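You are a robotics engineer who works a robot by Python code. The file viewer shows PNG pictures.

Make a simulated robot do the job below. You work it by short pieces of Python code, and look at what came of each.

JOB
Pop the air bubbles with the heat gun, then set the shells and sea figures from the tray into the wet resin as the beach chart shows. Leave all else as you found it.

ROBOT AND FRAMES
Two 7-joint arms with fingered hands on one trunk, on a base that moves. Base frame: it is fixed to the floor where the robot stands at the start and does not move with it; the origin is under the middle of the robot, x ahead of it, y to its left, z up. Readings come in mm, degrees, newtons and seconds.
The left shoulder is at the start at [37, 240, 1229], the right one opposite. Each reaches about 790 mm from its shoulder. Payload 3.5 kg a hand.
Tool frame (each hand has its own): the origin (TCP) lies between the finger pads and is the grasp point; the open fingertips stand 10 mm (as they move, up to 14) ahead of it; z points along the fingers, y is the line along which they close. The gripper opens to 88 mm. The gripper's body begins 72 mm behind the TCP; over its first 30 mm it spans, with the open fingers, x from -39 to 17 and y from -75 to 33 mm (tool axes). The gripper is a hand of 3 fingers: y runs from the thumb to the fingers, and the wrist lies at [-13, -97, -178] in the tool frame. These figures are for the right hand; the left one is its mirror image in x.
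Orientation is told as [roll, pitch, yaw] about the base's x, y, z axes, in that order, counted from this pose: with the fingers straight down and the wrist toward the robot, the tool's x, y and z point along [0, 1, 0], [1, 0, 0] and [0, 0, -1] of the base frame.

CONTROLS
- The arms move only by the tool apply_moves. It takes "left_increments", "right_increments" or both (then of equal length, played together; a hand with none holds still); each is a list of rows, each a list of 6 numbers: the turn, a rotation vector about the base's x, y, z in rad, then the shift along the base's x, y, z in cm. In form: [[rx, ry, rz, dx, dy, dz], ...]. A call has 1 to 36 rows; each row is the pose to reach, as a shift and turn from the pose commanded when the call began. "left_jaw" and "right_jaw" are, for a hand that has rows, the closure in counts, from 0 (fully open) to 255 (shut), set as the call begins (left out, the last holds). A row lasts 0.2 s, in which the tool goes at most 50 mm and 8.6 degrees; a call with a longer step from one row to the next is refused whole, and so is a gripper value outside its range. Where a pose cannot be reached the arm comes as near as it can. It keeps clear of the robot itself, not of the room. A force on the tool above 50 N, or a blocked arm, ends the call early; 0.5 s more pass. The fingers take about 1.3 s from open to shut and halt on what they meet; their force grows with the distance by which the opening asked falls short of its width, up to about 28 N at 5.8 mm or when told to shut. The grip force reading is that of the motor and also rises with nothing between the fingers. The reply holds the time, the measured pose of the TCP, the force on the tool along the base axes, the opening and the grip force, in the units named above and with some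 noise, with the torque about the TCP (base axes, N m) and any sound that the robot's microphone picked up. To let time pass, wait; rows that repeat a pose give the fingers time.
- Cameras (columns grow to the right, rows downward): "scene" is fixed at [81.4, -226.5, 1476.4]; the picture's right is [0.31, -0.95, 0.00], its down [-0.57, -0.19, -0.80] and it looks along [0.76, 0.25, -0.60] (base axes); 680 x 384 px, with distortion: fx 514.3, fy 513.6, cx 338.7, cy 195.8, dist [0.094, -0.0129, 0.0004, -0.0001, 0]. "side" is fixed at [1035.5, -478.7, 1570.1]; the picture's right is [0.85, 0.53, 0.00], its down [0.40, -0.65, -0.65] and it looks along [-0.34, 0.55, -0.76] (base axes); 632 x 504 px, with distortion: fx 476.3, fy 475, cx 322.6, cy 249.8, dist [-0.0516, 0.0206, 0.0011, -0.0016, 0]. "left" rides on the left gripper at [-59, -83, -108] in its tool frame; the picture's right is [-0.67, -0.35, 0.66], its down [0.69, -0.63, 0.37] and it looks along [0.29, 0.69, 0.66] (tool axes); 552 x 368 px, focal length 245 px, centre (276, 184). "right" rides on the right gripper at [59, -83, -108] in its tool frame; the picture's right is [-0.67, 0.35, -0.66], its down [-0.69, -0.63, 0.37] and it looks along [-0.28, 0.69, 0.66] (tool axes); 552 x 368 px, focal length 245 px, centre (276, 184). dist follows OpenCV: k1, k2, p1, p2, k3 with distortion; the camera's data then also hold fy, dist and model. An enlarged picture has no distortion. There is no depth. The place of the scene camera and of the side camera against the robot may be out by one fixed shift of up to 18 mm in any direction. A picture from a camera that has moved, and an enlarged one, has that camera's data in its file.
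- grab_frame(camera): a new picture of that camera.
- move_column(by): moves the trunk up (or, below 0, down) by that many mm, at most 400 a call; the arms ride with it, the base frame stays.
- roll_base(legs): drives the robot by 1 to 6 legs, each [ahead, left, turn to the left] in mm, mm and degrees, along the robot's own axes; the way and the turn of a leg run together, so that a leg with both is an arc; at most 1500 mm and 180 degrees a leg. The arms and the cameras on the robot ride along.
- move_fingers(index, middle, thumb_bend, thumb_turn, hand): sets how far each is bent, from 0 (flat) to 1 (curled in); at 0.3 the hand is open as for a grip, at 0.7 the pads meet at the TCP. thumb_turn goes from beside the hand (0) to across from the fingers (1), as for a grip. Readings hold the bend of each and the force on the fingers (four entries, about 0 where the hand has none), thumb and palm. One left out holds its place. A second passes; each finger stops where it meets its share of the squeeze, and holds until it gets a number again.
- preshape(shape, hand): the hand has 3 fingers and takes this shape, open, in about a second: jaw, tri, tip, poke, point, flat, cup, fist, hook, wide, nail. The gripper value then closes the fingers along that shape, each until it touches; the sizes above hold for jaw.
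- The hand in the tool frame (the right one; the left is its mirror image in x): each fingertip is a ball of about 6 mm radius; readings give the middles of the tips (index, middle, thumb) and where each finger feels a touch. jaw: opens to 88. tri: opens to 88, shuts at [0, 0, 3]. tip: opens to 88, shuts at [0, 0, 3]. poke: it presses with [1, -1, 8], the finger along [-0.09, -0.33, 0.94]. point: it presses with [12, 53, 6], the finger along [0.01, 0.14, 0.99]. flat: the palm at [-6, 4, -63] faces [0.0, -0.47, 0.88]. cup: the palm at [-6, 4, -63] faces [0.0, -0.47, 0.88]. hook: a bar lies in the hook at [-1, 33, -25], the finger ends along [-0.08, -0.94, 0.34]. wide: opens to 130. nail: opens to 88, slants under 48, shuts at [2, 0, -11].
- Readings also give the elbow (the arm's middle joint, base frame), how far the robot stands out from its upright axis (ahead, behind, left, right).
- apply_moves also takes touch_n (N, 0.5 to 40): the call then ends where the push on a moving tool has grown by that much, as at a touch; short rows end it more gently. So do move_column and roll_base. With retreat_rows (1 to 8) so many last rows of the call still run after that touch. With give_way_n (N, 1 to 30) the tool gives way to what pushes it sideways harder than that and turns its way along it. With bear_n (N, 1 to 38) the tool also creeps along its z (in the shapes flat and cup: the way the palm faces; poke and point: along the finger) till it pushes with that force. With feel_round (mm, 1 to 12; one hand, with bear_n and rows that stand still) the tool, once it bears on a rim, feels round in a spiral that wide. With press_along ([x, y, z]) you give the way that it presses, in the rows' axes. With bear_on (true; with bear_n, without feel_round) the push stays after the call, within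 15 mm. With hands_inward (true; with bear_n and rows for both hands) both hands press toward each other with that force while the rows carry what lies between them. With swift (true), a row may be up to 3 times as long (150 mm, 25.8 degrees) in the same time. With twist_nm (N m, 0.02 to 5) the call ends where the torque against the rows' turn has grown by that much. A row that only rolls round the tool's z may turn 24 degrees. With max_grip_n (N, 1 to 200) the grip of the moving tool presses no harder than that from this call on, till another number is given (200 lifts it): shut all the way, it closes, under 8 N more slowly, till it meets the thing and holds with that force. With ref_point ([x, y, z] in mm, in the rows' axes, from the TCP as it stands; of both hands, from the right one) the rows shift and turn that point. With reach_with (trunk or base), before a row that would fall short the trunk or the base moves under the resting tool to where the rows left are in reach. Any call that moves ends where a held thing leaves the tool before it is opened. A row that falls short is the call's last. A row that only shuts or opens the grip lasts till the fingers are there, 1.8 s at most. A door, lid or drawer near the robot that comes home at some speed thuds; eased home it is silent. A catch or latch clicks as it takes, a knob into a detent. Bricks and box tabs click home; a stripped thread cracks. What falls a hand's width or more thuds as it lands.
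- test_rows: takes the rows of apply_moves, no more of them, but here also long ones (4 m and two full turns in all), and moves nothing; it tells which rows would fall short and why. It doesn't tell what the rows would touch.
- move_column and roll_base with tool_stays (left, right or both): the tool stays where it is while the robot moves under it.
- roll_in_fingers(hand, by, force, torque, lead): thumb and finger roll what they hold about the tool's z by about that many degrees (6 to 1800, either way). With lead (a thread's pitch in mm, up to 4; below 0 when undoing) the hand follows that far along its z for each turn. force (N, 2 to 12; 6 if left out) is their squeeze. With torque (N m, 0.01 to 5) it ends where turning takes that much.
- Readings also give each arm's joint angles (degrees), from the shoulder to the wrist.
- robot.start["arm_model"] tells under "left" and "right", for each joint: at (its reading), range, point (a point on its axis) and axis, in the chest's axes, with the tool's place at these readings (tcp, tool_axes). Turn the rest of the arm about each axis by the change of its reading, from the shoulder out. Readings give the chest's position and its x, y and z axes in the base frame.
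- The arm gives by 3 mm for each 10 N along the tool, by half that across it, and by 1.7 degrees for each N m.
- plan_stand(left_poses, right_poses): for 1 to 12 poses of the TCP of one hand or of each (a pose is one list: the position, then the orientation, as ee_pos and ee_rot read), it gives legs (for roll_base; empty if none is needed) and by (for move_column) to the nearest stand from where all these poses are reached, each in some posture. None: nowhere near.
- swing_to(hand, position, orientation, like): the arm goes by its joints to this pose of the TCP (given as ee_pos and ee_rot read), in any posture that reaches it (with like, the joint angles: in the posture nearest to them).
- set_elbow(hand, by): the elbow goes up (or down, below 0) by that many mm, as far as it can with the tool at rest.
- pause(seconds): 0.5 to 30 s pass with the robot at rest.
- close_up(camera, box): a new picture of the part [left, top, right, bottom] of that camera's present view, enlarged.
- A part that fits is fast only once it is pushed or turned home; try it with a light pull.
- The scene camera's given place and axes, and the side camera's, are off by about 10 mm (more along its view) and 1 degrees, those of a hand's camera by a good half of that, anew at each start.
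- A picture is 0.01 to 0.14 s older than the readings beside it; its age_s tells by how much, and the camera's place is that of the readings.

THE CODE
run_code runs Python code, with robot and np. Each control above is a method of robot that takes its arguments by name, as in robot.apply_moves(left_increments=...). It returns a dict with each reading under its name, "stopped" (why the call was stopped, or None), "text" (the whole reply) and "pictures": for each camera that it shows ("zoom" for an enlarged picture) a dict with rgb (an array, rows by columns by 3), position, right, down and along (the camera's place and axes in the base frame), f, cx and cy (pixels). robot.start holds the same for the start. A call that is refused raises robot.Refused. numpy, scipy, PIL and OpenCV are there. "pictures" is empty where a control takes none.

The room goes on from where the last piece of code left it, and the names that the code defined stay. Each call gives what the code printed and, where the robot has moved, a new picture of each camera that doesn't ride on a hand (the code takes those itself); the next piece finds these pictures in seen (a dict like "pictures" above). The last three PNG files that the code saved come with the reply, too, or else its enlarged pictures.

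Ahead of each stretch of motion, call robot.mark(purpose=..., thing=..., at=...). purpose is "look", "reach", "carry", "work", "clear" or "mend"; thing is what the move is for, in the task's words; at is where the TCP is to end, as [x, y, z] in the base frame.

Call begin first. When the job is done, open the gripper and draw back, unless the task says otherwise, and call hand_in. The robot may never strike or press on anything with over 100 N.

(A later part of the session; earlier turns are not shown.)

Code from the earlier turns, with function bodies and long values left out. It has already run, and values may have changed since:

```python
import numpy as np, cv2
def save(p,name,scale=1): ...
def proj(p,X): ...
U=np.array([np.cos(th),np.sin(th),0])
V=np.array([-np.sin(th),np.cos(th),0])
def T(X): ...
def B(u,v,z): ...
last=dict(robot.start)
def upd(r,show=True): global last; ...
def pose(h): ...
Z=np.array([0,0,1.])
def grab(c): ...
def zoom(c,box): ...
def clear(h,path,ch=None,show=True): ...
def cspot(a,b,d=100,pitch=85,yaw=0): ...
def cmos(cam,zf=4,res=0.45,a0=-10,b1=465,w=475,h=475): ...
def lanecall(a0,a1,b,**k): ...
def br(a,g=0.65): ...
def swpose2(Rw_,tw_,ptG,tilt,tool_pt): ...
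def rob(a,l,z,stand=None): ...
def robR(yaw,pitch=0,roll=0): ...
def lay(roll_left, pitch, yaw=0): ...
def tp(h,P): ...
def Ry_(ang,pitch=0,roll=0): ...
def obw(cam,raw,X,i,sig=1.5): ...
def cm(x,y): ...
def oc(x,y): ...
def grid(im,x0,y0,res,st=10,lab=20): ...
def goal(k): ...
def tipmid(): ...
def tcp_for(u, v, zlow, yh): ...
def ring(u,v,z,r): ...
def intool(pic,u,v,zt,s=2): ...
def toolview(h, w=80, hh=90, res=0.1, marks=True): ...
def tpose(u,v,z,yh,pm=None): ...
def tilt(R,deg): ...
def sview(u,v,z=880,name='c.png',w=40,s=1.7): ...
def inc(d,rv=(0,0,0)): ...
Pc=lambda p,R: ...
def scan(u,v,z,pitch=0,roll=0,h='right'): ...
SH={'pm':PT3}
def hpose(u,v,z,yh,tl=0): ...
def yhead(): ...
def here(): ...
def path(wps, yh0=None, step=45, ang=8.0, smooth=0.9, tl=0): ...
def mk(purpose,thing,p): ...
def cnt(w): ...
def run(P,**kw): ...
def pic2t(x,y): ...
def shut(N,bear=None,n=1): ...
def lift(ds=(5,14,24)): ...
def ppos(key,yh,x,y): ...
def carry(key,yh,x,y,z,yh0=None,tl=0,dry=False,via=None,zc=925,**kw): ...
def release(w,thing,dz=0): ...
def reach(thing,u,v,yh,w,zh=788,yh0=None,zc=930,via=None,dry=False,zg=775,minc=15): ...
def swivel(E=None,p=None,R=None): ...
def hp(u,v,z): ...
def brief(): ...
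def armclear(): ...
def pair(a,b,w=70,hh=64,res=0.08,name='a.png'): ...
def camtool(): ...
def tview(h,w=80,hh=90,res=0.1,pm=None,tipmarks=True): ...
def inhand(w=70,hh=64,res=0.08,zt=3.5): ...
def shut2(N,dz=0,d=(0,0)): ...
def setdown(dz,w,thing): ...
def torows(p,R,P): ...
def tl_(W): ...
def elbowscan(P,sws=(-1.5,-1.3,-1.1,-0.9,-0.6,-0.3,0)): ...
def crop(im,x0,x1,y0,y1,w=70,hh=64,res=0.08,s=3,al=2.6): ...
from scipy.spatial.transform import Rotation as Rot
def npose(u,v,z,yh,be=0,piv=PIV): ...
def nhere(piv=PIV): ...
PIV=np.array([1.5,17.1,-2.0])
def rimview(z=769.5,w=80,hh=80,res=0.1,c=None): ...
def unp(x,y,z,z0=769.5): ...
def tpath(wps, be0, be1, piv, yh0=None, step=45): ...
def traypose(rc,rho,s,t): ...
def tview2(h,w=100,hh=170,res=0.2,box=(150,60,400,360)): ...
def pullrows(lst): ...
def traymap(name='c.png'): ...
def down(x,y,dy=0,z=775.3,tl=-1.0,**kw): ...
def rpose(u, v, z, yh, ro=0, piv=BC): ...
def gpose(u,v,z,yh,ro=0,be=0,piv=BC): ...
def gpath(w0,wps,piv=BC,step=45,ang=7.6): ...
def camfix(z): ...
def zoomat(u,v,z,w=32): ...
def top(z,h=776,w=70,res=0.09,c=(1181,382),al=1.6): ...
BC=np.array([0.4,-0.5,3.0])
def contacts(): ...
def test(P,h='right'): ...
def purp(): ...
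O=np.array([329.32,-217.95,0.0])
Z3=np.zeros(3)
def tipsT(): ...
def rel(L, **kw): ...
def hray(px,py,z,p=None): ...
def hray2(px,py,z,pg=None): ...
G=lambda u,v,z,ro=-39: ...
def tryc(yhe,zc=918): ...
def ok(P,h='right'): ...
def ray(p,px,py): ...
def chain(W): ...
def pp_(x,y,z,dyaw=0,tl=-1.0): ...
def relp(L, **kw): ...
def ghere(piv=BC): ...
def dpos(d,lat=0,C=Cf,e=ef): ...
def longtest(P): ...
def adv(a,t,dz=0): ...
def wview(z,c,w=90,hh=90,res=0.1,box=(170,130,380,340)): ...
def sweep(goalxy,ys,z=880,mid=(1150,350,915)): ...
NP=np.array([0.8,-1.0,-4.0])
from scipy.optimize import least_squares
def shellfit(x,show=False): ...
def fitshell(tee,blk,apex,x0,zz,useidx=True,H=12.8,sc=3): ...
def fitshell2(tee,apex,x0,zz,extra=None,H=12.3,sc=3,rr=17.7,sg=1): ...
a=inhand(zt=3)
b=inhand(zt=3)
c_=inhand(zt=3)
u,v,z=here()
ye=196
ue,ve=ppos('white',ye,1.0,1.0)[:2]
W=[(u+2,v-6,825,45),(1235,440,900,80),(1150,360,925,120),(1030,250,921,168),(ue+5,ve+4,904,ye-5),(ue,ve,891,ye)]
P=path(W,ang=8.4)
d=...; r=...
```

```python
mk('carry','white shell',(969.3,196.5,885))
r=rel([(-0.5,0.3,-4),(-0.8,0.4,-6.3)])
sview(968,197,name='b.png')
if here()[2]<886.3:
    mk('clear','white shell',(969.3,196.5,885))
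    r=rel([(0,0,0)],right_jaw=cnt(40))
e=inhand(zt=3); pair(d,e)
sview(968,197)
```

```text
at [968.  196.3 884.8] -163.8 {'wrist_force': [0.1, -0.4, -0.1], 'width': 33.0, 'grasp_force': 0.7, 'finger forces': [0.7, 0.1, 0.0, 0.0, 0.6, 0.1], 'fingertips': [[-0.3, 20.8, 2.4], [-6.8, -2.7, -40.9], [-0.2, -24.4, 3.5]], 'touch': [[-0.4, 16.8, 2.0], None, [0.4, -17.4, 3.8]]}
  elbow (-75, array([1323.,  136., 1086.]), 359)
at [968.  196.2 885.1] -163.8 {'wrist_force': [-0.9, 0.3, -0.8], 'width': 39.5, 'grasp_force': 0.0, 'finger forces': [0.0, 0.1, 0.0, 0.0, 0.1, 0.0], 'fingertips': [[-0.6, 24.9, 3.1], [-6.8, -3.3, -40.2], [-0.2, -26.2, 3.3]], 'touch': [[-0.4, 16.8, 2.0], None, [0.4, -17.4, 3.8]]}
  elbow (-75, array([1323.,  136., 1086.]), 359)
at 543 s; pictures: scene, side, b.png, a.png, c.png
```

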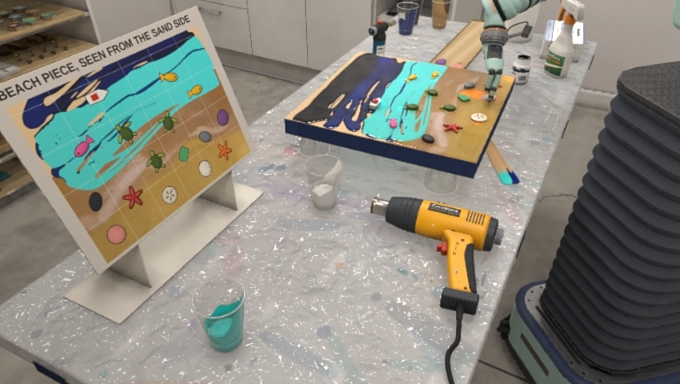

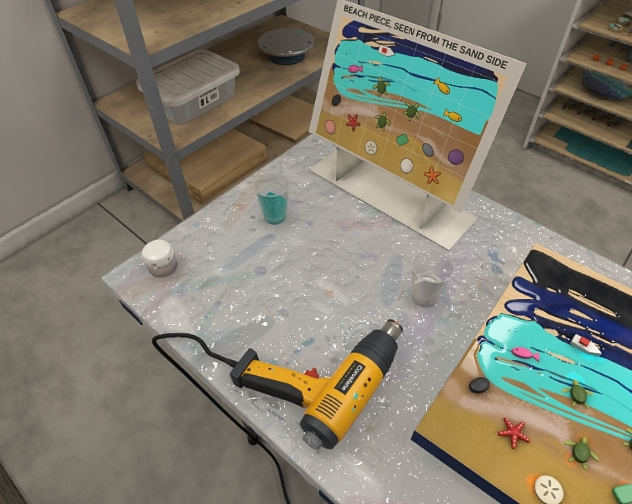

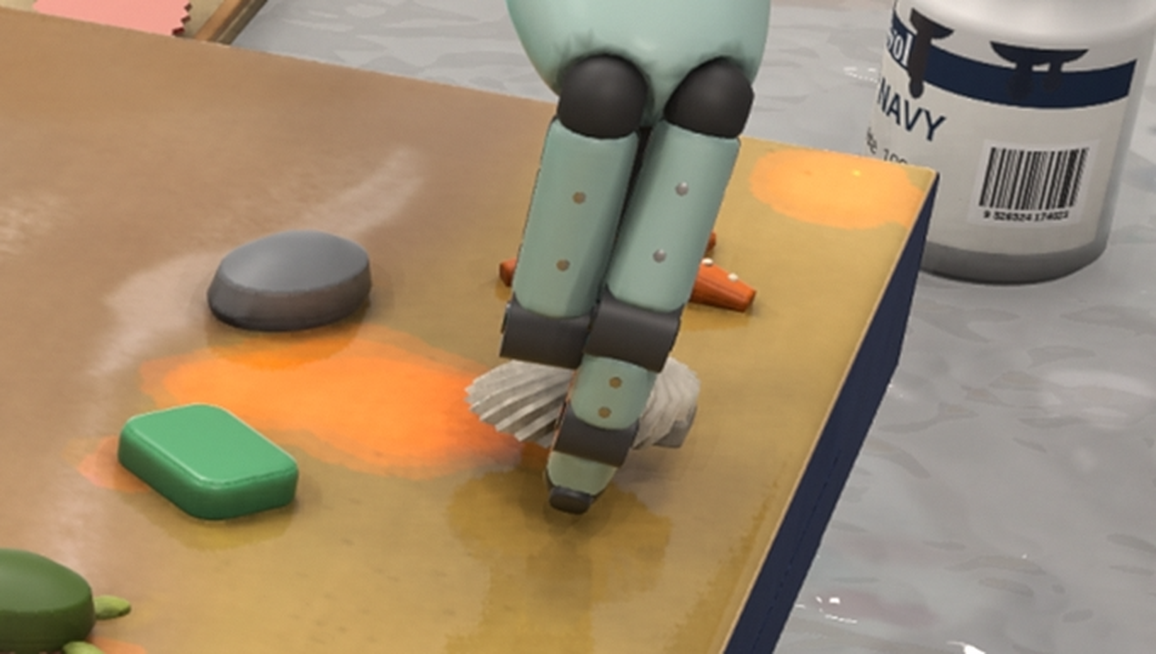

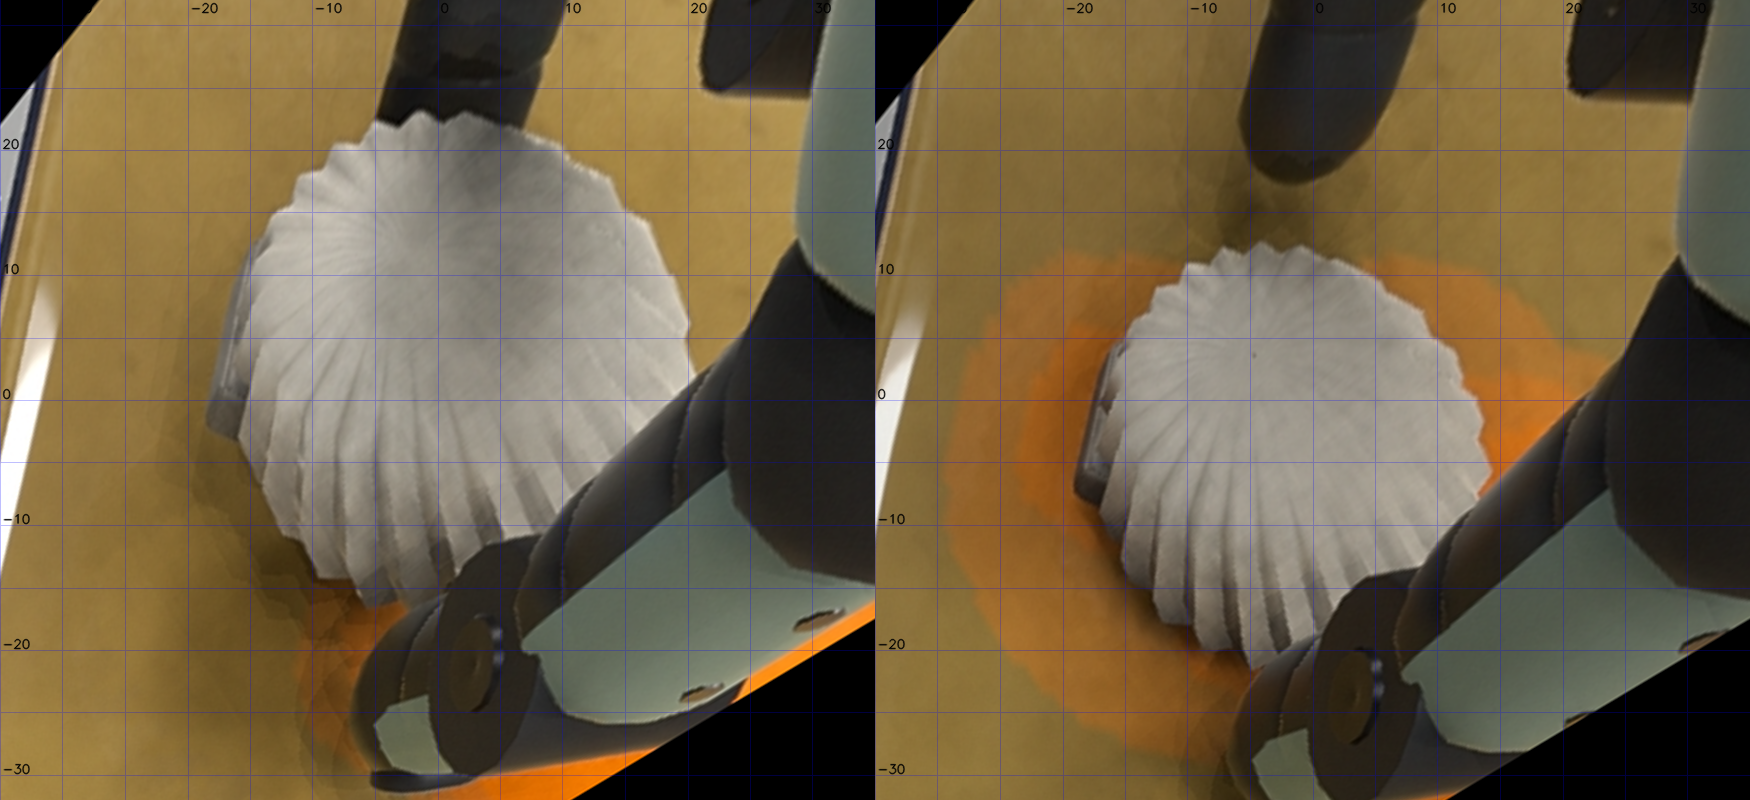

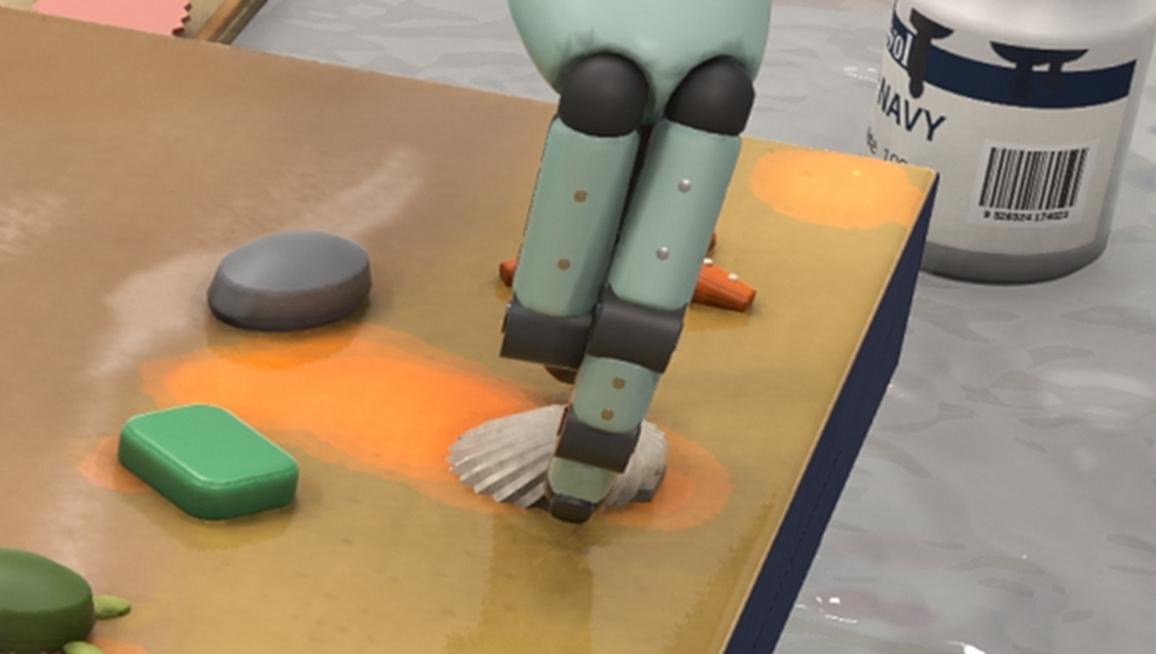

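```python
def lt(P,cl=True):
    p,R=pose('right')
    t=robot.test_rows(right_increments=[list(Rot.from_matrix(Rq@R.T).as_rotvec())+list((q-p)/10) for q,Rq in P])['text']
    print(t.split('\n')[0][:260])
    if cl: clear('right',P)
for yy in (175,168,160,152):
    print(yy); lt([hpose(1000,230,925,190),hpose(1220,350,925,180),gpose(1338,396,800,yy,0,0),gpose(1336,396,773,yy,0,0),gpose(1320,397,776,yy,0,20),gpose(1310,398,780,yy,0,38)])
```

```text
175
right hand would fall short: row 3, 4, 5 (row 3: the arm is stretched; short by 14.0 mm and 0.0 degrees; another posture of the arm reaches the last pose; with reach_with the robot looks for a place from which the rows are in reach)
right {'wrist': (142, 'table', 3), 'flange': (92, 'table', 3), 'cam': (108, 'table', 3), 'knuckles': (39, 'table', 5), 'forearm(low elbow)': (69, 'sprayh1', 1), 'elbow(low)': (57, 'sprayh1', 1)}
168
right hand would fall short: row 4 (row 4: the arm is stretched; short by 27.0 mm and 0.0 degrees; another posture of the arm reaches the last pose; with reach_with the robot looks for a place from which the rows are in reach)
right {'wrist': (139, 'torch', 5), 'flange': (92, 'table', 3), 'cam': (99, 'navy', 3), 'knuckles': (39, 'table', 5), 'forearm(low elbow)': (69, 'sprayh1', 1), 'elbow(low)': (57, 'sprayh1', 1)}
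160
every row is in reach
right {'wrist': (135, 'torch', 5), 'flange': (92, 'table', 3), 'cam': (87, 'navy', 3), 'knuckles': (39, 'table', 5), 'forearm(low elbow)': (69, 'sprayh1', 1), 'elbow(low)': (57, 'sprayh1', 1)}
152
every row is in reach
right {'wrist': (132, 'torch', 5), 'flange': (92, 'table', 3), 'cam': (77, 'navy', 3), 'knuckles': (39, 'table', 5), 'forearm(low elbow)': (69, 'sprayh1', 1), 'elbow(low)': (57, 'sprayh1', 1)}
at 543 s; pictures: scene, side
```

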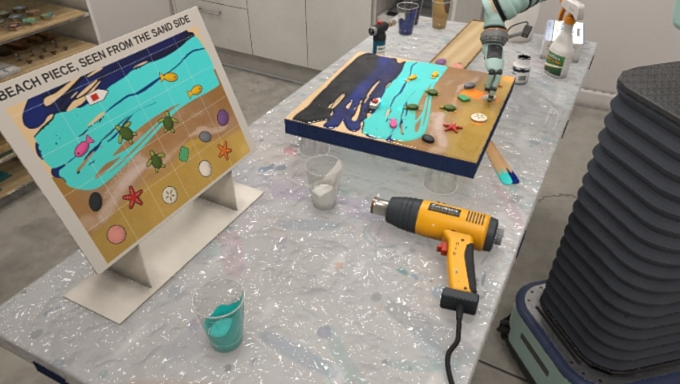

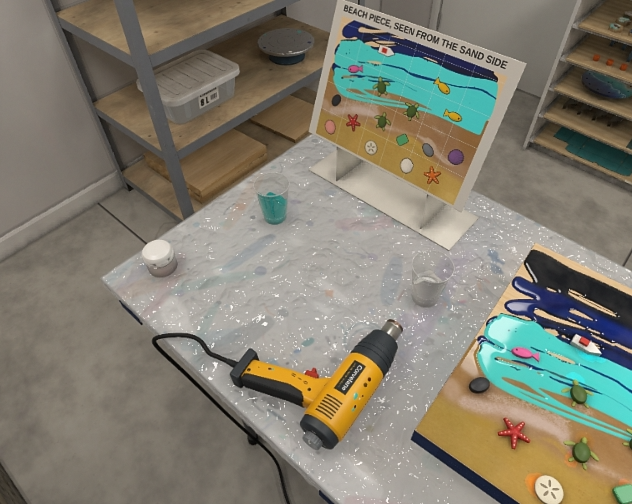

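```python
u,v,z=here()
mk('clear','white shell',(u,v,900))
P=[hpose(u,v,890,196),hpose(u+2,v+1,902,195)]+path([(u+30,v+14,922,193),(1200,335,925,180),(1310,385,890,168),(1338,396,850,165)],yh0=196)[1:]
print([np.round(T(q[0])) for q in P[:5]]); clear('right',P)
if ok(P):
    r=run(P[:2]); mk('reach','pink shell',(1338,396,800))
    P=path([(u+30,v+14,922,193),(1200,335,925,180),(1310,385,890,168),(1338,396,850,165)],yh0=195)
    r=run(P)
    print(r['stopped'])
    r=robot.move_column(by=-52); upd(r,False); brief(); print(r['stopped'])
    r=robot.preshape(shape='jaw',hand='right'); upd(r,False); brief()
    armclear(); print(tipsT())
    save(wview(776,(1338,398)),'b.png')
    zz=zoom('right',(190,150,330,290)); save(zz,'a.png',2)
    sview(968,197)
else: test(P)
```

```text
[array([965., 197., 890.]), array([967., 199., 902.]), array([1009.,  221.,  918.]), array([1044.,  242.,  923.]), array([1081.,  265.,  923.])]
right {'wrist': (145, 'canvas', 0), 'flange': (95, 'canvas', 0), 'cam': (111, 'canvas', 0), 'knuckles': (63, 'canvas', 0), 'forearm(low elbow)': (59, 'sprayh1', 5), 'elbow(low)': (47, 'sprayh1', 5)}
t 543.7 stopped None
at [971.1 197.  902.2] -164.8 {'wrist_force': [-0.4, -0.1, 0.6], 'width': 39.7, 'grasp_force': 0.1, 'finger forces': [0.0, 0.0, 0.1, 0.0, 0.0, 0.0], 'fingertips': [[0.5, 26.4, 2.4], [-6.8, -3.3, -40.2], [-0.2, -26.2, 3.3]], 'touch': [[-0.4, 16.8, 2.0], None, [0.4, -17.4, 3.8]]}
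  elbow (-76, array([1329.,  138., 1098.]), 350)
t 546.6 stopped None
at [1338.6  395.3  849.9] 165.2 {'wrist_force': [-0.7, 0.3, 0.1], 'width': 39.6, 'grasp_force': 0.0, 'finger forces': [0.0, 0.0, 0.0, 0.0, 0.0, 0.0], 'fingertips': [[0.5, 26.4, 2.4], [-6.8, -3.3, -40.2], [-0.2, -26.2, 3.3]], 'touch': [[-0.4, 16.8, 2.0], None, [0.4, -17.4, 3.8]]}
  elbow (-76, array([1354.,  122., 1111.]), 572)
None
at [1337.7  396.8  798.4] 165.2 {'wrist_force': [-0.1, 1.1, -0.9], 'width': 39.6, 'grasp_force': 0.0, 'finger forces': [0.1, 0.0, 0.1, 0.1, 0.0, 0.1], 'fingertips': [[0.5, 26.4, 2.4], [-6.8, -3.3, -40.2], [-0.2, -26.2, 3.3]], 'touch': [[-0.4, 16.8, 2.0], None, [0.4, -17.4, 3.8]]}
  elbow (-64, array([1347.,  118., 1040.]), 567)
None
at [1337.5  397.1  797.9] 165.2 {'wrist_force': [-0.3, 0.2, -0.5], 'width': 85.4, 'grasp_force': 0.0, 'finger forces': [0.0, 0.0, 0.0, 0.0, 0.0, 0.0], 'fingertips': [[4.6, 48.1, 2.9], [-9.4, 45.0, 3.1], [-0.1, -49.5, 1.4]], 'touch': [[-0.4, 16.8, 2.0], None, [0.4, -17.4, 3.8]]}
  elbow (-63, array([1347.,  120., 1038.]), 567)
[array([1288. ,  407.5,  794.8]), array([1294.6,  420.3,  794.7]), array([1383.6,  387.1,  796.7])]
camera [1400.6  321.2  897.6]
at 549 s; pictures: scene, side, b.png, a.png, c.png
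```

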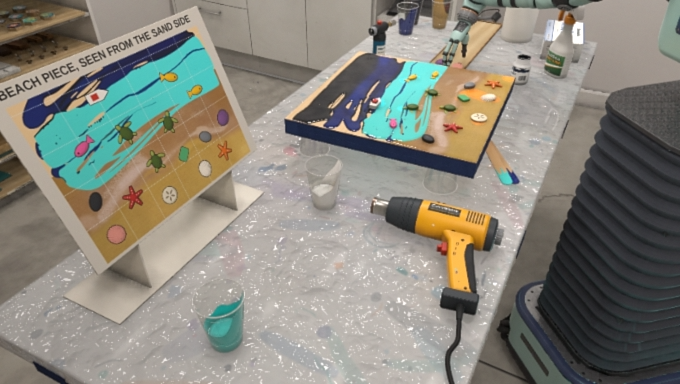

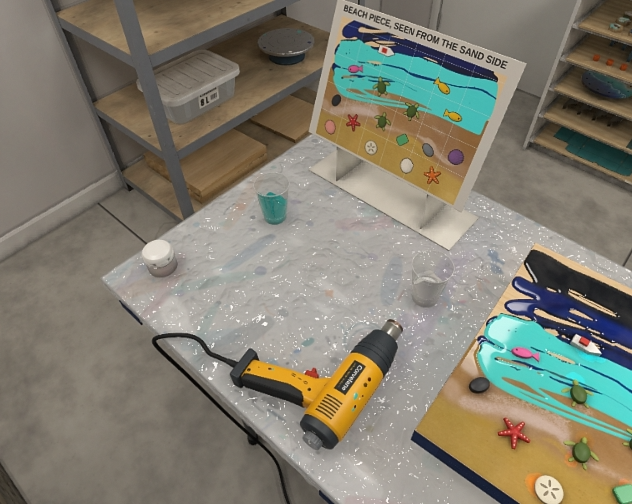

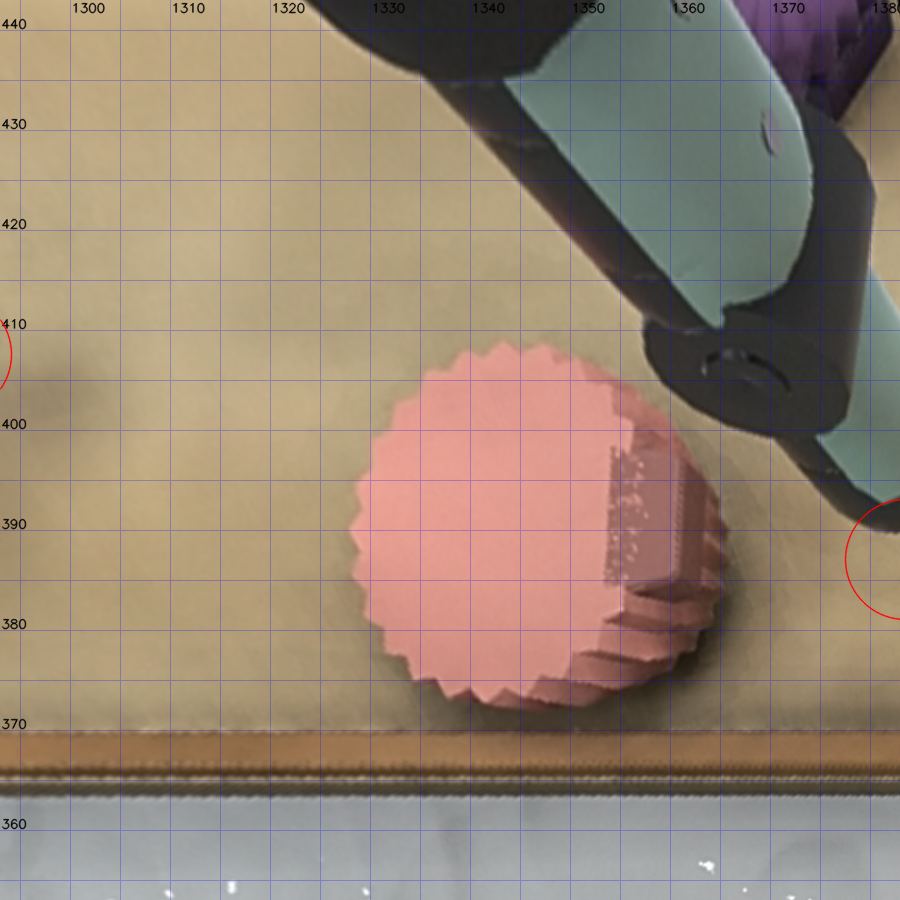

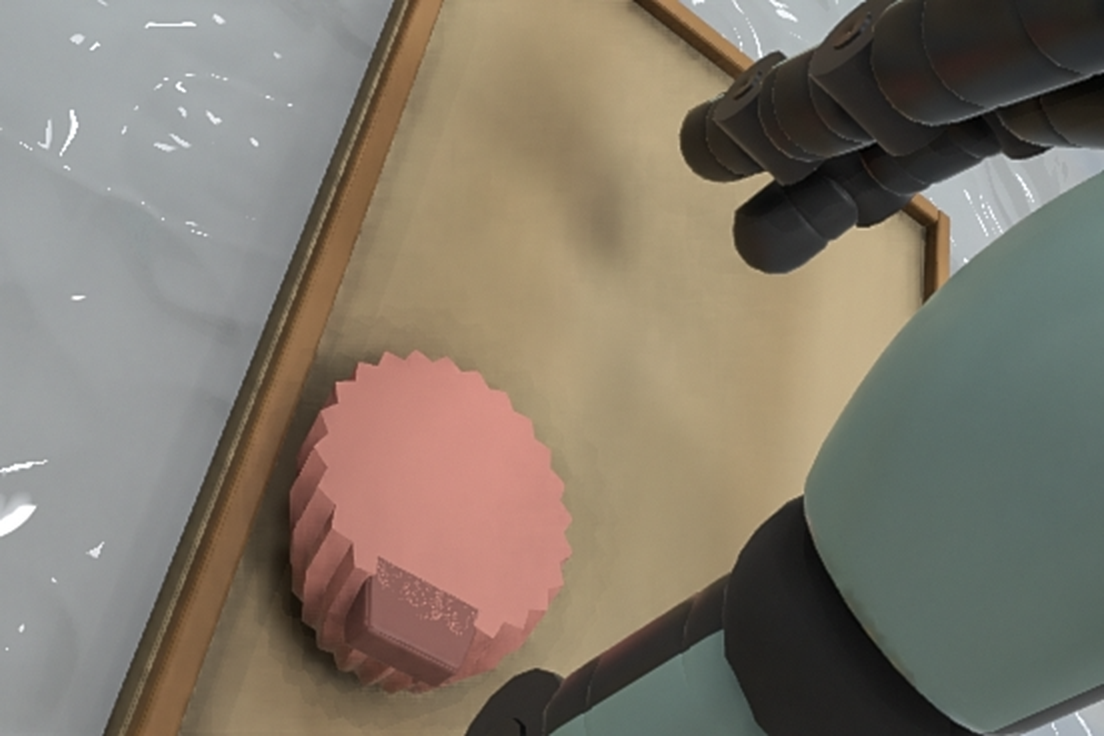

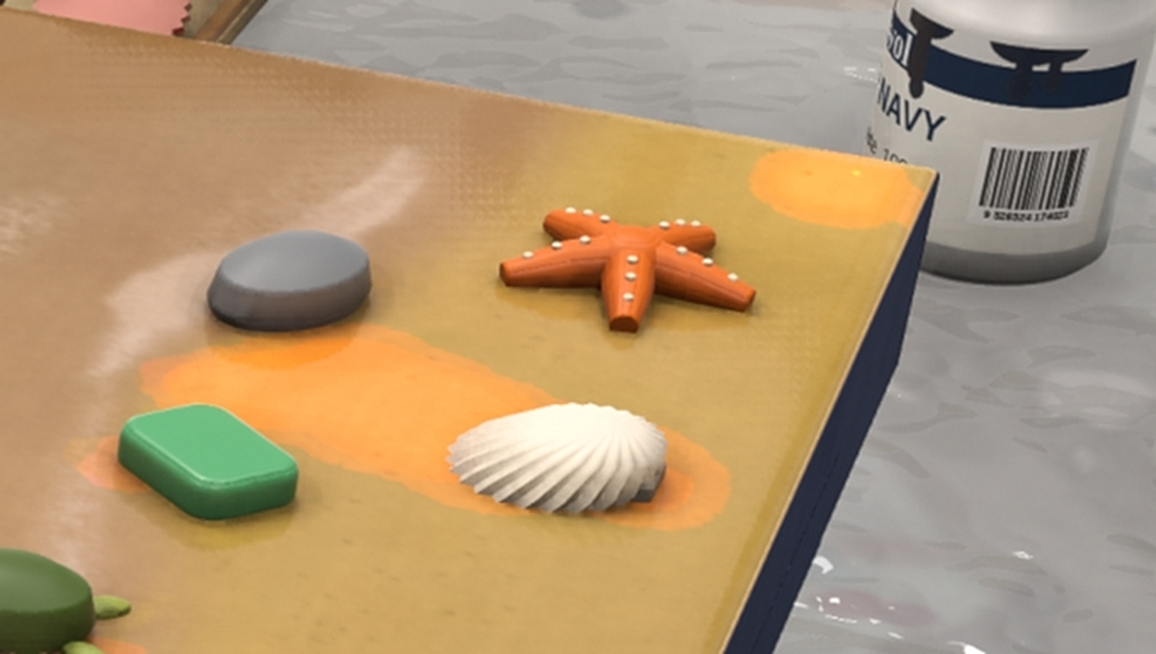

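```python
import inspect, time
names=['hpose','npose','gpose','here','ghere','yhead','tipsT','path','gpath','torows','pose','pic2t','release','goal','swivel','_b','inc','T','B']
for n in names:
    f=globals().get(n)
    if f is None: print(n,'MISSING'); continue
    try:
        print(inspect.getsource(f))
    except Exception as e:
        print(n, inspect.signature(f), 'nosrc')
print(PIV,BC,NP,Z3,SH, O,U,V)
brief()
save(wview(776,(1345,420),w=130,hh=130,res=0.13,box=(120,90,430,360)),'b.png')
save(grab('right'),'a.png',2)
```

```text
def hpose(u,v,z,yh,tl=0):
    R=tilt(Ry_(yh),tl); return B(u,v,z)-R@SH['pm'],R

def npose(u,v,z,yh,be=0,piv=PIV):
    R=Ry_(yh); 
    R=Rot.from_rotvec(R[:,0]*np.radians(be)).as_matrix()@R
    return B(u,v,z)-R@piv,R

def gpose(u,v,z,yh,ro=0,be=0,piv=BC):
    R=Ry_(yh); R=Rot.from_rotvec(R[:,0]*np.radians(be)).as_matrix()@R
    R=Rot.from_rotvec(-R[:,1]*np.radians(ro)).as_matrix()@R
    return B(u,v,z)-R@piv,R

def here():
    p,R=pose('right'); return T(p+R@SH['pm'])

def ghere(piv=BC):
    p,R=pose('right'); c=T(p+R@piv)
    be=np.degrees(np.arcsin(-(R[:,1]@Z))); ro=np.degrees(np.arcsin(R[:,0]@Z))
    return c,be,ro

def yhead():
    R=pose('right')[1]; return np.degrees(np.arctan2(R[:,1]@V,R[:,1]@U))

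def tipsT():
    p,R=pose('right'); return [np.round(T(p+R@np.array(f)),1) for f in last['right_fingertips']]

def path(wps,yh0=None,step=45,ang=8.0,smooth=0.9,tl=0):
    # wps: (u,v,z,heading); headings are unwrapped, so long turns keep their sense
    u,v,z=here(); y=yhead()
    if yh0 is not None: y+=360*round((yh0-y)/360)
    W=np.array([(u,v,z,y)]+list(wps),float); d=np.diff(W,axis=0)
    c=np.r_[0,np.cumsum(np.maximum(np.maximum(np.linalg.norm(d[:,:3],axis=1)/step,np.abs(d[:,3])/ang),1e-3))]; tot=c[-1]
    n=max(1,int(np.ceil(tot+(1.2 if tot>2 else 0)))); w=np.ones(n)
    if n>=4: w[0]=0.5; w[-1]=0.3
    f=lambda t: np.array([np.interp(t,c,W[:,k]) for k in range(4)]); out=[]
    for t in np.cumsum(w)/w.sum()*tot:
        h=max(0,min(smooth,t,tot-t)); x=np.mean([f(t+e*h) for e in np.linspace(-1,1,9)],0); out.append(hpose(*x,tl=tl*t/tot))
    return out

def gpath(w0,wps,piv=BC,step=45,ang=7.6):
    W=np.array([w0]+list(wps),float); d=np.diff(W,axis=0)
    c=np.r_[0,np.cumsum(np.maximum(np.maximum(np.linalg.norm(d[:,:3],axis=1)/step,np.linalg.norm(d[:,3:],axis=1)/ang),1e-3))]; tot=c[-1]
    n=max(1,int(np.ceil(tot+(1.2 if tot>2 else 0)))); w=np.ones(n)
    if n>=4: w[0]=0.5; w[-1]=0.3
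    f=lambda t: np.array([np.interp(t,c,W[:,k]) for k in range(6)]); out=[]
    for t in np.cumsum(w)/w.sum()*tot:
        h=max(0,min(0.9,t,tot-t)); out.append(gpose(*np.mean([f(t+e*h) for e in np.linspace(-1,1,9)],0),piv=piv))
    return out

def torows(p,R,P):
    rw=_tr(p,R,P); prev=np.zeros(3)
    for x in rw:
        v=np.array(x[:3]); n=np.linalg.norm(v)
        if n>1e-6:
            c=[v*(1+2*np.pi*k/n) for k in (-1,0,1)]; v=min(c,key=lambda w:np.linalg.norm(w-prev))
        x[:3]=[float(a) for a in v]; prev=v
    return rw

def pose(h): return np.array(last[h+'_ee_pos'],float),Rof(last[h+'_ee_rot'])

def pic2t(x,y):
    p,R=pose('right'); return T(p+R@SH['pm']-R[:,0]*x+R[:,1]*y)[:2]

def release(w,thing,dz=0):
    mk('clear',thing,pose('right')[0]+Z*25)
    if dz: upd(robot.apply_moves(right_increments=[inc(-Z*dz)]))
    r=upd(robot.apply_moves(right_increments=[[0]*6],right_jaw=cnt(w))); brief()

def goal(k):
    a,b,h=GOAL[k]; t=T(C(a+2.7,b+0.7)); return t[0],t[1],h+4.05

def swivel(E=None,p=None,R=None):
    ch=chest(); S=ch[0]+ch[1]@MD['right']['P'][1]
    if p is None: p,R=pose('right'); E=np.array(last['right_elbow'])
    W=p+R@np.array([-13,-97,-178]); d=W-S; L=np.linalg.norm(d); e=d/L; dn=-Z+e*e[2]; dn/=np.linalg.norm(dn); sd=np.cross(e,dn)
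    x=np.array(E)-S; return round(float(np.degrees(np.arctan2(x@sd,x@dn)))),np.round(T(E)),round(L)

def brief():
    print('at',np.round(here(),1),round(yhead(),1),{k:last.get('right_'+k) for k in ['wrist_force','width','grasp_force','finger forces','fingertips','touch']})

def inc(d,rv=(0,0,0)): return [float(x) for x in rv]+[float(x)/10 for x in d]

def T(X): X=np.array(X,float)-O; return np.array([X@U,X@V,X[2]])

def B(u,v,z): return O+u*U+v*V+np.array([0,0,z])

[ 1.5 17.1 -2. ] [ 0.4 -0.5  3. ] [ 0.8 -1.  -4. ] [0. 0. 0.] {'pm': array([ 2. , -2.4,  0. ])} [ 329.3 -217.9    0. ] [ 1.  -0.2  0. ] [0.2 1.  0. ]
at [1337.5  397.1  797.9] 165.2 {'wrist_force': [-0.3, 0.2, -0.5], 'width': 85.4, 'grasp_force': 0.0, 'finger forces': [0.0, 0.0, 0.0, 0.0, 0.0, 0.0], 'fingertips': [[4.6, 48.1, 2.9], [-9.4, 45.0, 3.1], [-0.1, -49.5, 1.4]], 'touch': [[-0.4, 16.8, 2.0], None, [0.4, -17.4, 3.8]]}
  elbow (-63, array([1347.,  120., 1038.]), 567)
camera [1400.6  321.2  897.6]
at 549 s; pictures: b.png, a.png
```

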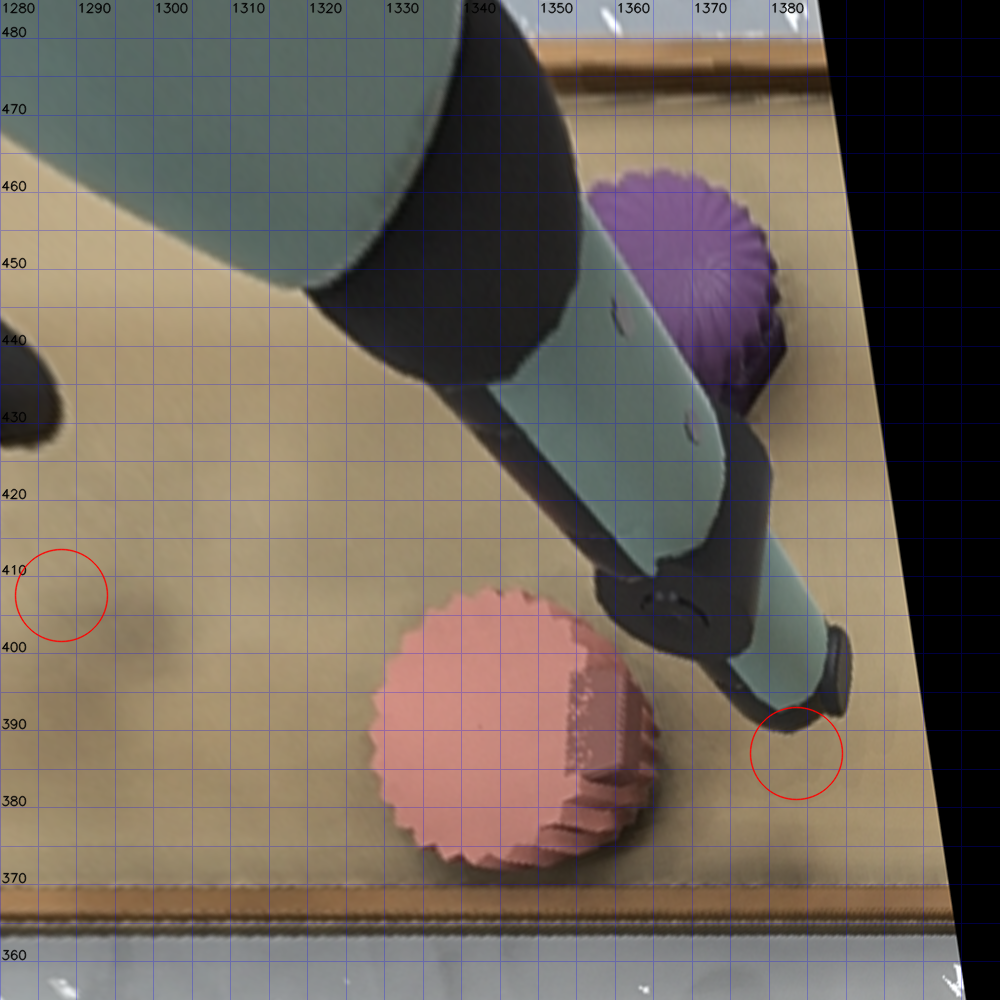

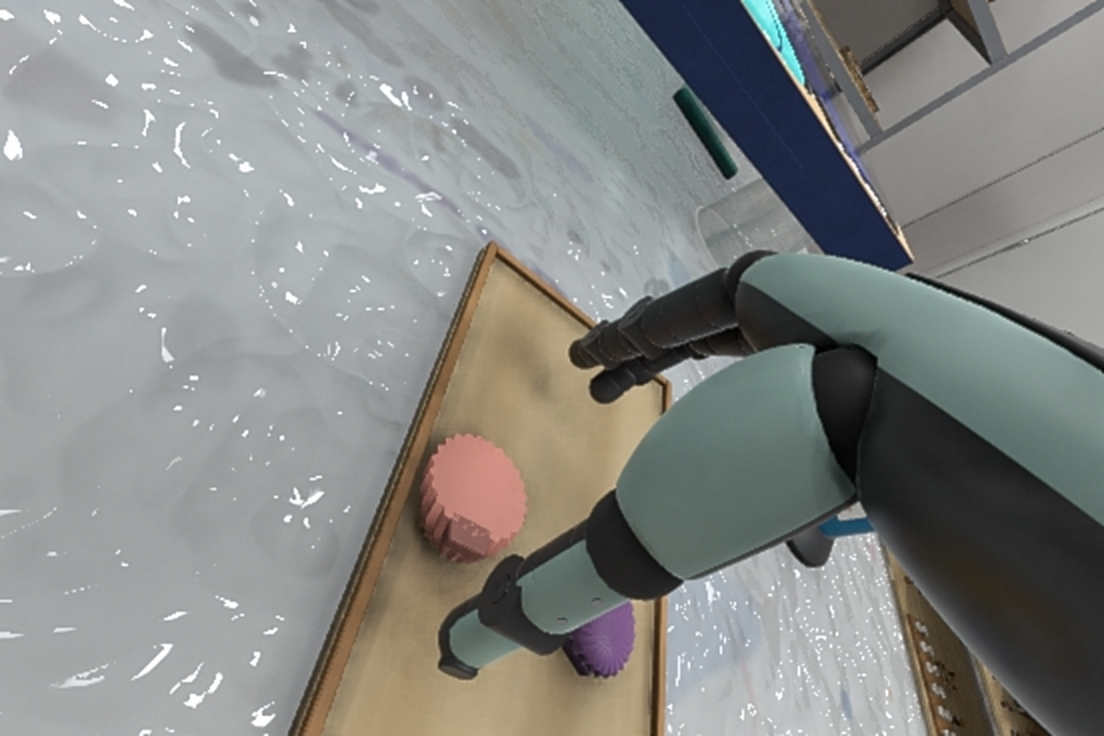

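```python
zz=zoom('right',[200,208,274,292]); print(zz['rgb'].shape, zz['f'])
save(zz,'a.png',2)
zs=sview(1345,400,770,'c.png',w=26,s=1.5)
pS=grab('side'); uv=proj(pS,np.array([B(1345,400,770)]))[0]; print(uv)
```

```text
(368, 552, 3) 1073.2
[986.6 674.6]
at 549 s; pictures: a.png, c.png
```

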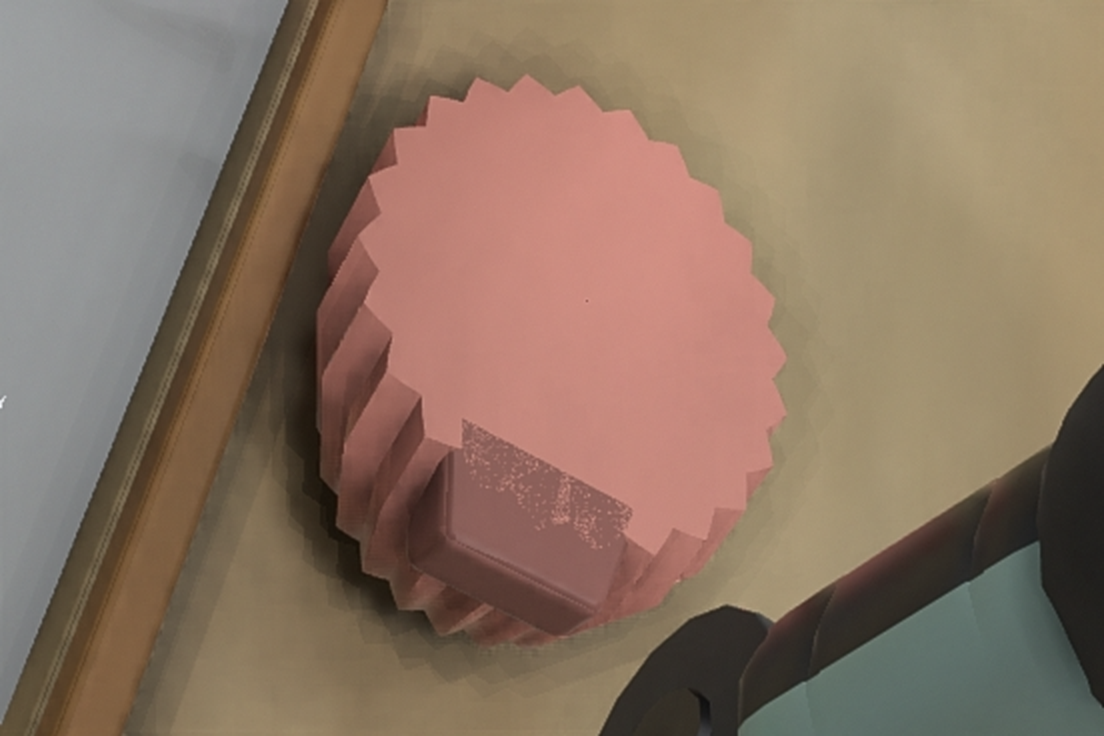

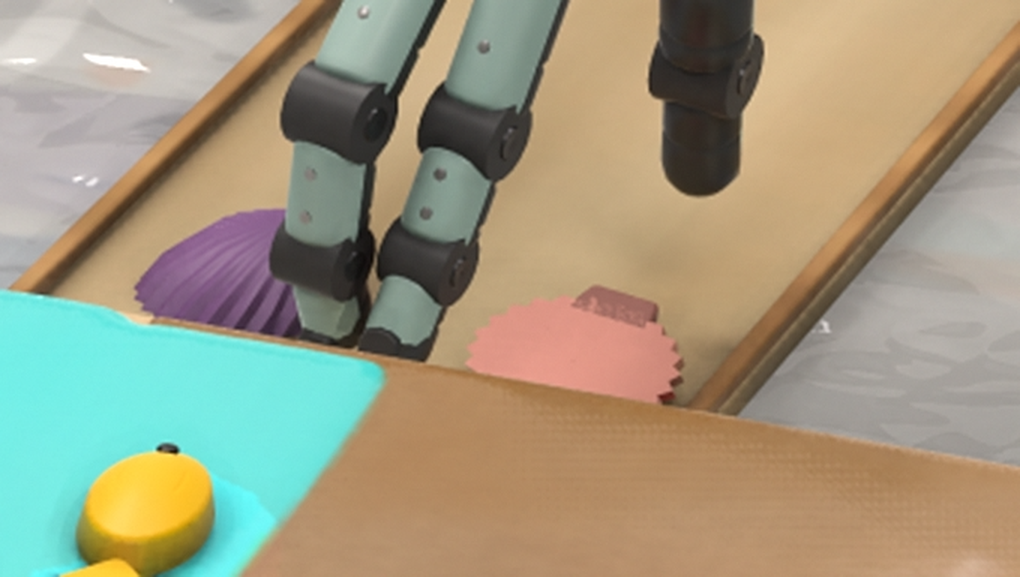

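```python
tp=np.array([(425,438),(387,373),(365,305),(359,240),(369,178),(394,130),(431,97),(477,78),(527,74),(580,86),(630,110),(677,146),(718,190),(751,243),(775,299),(787,357),(788,414),(773,468),(744,511),(703,540),(654,555)],float)/2
def TB(P): return O+P[:,0:1]*U+P[:,1:2]*V+P[:,2:3]*Z
def ff(x,rr):
    c=x[:3]; Rm=Rot.from_euler('ZYX',x[3:6],degrees=True).as_matrix()
    a=np.radians(x[6]*(np.arange(21)-10))
    m=np.c_[rr*np.cos(a),-rr*x[7]*np.sin(a),0*a]
    return np.r_[(proj(zz,TB(c+m@Rm.T))-tp).ravel(),(x[7]-1)*20]
for rr in (17.0,17.7,18.4):
  for p0 in (20,):
    s=least_squares(ff,[1343,390,776,178,p0,0,14.7,1],args=(rr,)); print(rr,s.x.round(2),np.sqrt((s.fun**2).mean()).round(2))
s=least_squares(ff,[1343,390,776,178,20,0,14.7,1],args=(17.7,)); xk=s.x
cK=xk[:3]; RK=Rot.from_euler('ZYX',xk[3:6],degrees=True).as_matrix()
def onplane(px,py,c,Rm,off=0):
    d=np.array(zz['along'])+np.array(zz['right'])*(px/2-zz['cx'])/zz['f']+np.array(zz['down'])*(py/2-zz['cy'])/zz['f']
    o=T(zz['position']); d=np.array([d@U,d@V,d[2]]); n=Rm[:,2]; t=((c+off*n-o)@n)/(d@n); return Rm.T@(o+t*d-c)
for q in [(463,420),(633,507),(599,607),(449,535)]: print(onplane(*q,cK,RK).round(1))
print('fan',(cK+17.7*RK[:,0]).round(1),'hinge',(cK-19*RK[:,0]).round(1),'sides',(cK+17.7*RK[:,1]).round(1),(cK-17.7*RK[:,1]).round(1))
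for q in [(345,125),(250,380),(132,700),(385,10)]: print(hray(q[0]/2,q[1]/2,769,zz).round(1))
print(tipsT())
```

```text
17.0 [1344.5  388.5  780.2  174.5   13.3   -4.    15.     1. ] 0.36
17.7 [1342.2  391.3  775.4  174.5   13.3   -4.    15.     1. ] 0.36
18.4 [1339.9  394.1  770.5  174.5   13.3   -4.    15.     1. ] 0.36
[-13.    6.7   0. ]
[-12.8  -6.6   0. ]
[-20.4  -5.5   0. ]
[-20.6   5.6  -0. ]
fan [1325.   393.   771.3] hinge [1360.6  389.5  779.7] sides [1340.8  373.7  774.2] [1343.6  408.9  776.6]
[1335.6  373.   769. ]
[1354.1  372.9  769. ]
[1373.6  372.8  769. ]
[1326.3  372.9  769. ]
[array([1288. ,  407.5,  794.8]), array([1294.6,  420.3,  794.7]), array([1383.6,  387.1,  796.7])]
at 549 s; pictures: none, as the robot has not moved
```

```python
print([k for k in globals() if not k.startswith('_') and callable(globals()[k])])
print('GOAL',goal('pink'),goal('purple'))
for nm,P in [('far drop',[gpose(1300,430,775,150,0,10),gpose(1260,471,772,135,0,25),gpose(1240,491,790,135,0,25)]),
             ('near drop',[gpose(1300,410,775,190,0,10),gpose(1263,388,772,225,0,25),gpose(1243,368,790,225,0,25)]),
             ('far across',[hpose(1280,450,820,100),hpose(1248,483,772,45)]),
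             ('near across',[hpose(1251,376,772,135)]),
             ('near length',[hpose(1280,400,820,100),hpose(1251,376,765,45)])]:
    print(nm); lt(P)
print(last['right_joints'] if 'right_joints' in last else [k for k in last])
print(robot.start['arm_model']['right'])
```

```text
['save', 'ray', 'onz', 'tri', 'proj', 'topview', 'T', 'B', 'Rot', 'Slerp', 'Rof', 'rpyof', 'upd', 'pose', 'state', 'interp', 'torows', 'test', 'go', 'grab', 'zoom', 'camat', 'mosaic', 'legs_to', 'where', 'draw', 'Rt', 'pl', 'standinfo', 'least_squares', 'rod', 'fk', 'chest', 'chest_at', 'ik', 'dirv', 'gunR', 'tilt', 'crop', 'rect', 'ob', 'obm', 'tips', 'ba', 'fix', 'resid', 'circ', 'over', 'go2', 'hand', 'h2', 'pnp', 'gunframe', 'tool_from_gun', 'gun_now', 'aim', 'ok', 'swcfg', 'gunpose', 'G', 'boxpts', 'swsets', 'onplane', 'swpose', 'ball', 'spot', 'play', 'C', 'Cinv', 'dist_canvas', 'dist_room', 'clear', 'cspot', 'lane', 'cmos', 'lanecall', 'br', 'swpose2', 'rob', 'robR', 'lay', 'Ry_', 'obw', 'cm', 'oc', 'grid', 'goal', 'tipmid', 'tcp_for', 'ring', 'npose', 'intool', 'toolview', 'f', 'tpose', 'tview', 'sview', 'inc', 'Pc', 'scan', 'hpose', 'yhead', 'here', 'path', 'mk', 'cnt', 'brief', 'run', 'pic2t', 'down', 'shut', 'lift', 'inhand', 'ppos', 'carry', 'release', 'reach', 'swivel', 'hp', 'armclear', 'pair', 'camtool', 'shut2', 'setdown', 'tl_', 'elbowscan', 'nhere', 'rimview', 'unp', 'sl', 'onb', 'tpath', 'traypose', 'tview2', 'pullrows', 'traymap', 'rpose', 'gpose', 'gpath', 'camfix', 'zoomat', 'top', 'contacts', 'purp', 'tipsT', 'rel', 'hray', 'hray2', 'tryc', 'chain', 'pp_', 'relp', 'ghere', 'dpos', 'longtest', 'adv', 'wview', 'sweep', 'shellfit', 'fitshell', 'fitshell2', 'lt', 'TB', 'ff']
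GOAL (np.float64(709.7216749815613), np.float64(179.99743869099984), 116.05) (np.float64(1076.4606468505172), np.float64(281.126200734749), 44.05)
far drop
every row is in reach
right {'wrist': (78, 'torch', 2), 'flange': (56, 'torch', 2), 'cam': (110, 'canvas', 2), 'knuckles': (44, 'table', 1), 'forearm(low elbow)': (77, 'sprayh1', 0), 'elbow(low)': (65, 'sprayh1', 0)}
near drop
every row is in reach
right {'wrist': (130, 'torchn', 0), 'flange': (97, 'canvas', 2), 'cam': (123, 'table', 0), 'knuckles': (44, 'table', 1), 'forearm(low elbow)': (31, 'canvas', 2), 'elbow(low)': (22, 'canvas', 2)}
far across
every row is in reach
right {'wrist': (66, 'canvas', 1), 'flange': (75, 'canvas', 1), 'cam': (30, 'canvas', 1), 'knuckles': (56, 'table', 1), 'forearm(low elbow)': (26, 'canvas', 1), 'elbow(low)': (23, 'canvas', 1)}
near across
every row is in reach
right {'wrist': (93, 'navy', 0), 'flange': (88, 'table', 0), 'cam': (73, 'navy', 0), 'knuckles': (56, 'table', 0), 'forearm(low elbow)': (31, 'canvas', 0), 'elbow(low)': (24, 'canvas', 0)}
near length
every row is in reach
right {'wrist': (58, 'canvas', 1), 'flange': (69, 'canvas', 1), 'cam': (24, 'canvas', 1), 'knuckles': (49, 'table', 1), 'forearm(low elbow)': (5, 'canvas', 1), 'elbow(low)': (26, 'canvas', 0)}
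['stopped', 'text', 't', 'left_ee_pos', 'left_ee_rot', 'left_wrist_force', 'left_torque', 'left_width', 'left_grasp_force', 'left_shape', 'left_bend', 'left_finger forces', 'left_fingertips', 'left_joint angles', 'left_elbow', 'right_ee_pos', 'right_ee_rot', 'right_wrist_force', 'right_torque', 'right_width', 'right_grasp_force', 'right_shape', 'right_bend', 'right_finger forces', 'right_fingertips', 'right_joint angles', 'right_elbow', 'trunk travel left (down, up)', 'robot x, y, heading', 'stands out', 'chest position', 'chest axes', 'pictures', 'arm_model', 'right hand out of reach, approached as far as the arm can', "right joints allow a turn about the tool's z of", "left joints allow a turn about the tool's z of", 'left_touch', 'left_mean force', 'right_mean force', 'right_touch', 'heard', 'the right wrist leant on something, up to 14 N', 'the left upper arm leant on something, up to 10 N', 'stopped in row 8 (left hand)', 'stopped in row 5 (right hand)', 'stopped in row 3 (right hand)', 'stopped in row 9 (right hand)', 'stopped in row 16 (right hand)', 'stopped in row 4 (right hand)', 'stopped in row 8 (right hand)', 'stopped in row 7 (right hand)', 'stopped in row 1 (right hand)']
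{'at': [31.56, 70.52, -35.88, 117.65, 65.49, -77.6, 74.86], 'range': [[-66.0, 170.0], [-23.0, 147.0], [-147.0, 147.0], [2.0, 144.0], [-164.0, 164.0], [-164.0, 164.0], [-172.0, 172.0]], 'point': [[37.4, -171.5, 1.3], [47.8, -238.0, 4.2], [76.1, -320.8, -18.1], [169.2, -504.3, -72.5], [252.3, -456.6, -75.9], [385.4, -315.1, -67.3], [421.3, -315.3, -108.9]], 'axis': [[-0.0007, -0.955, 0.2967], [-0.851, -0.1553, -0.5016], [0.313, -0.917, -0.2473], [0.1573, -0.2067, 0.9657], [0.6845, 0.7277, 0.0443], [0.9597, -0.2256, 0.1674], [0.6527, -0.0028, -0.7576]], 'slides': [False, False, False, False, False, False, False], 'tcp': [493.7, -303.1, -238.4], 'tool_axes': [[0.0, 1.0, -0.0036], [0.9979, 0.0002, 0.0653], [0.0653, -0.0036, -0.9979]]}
at 549 s; pictures: scene, side
```

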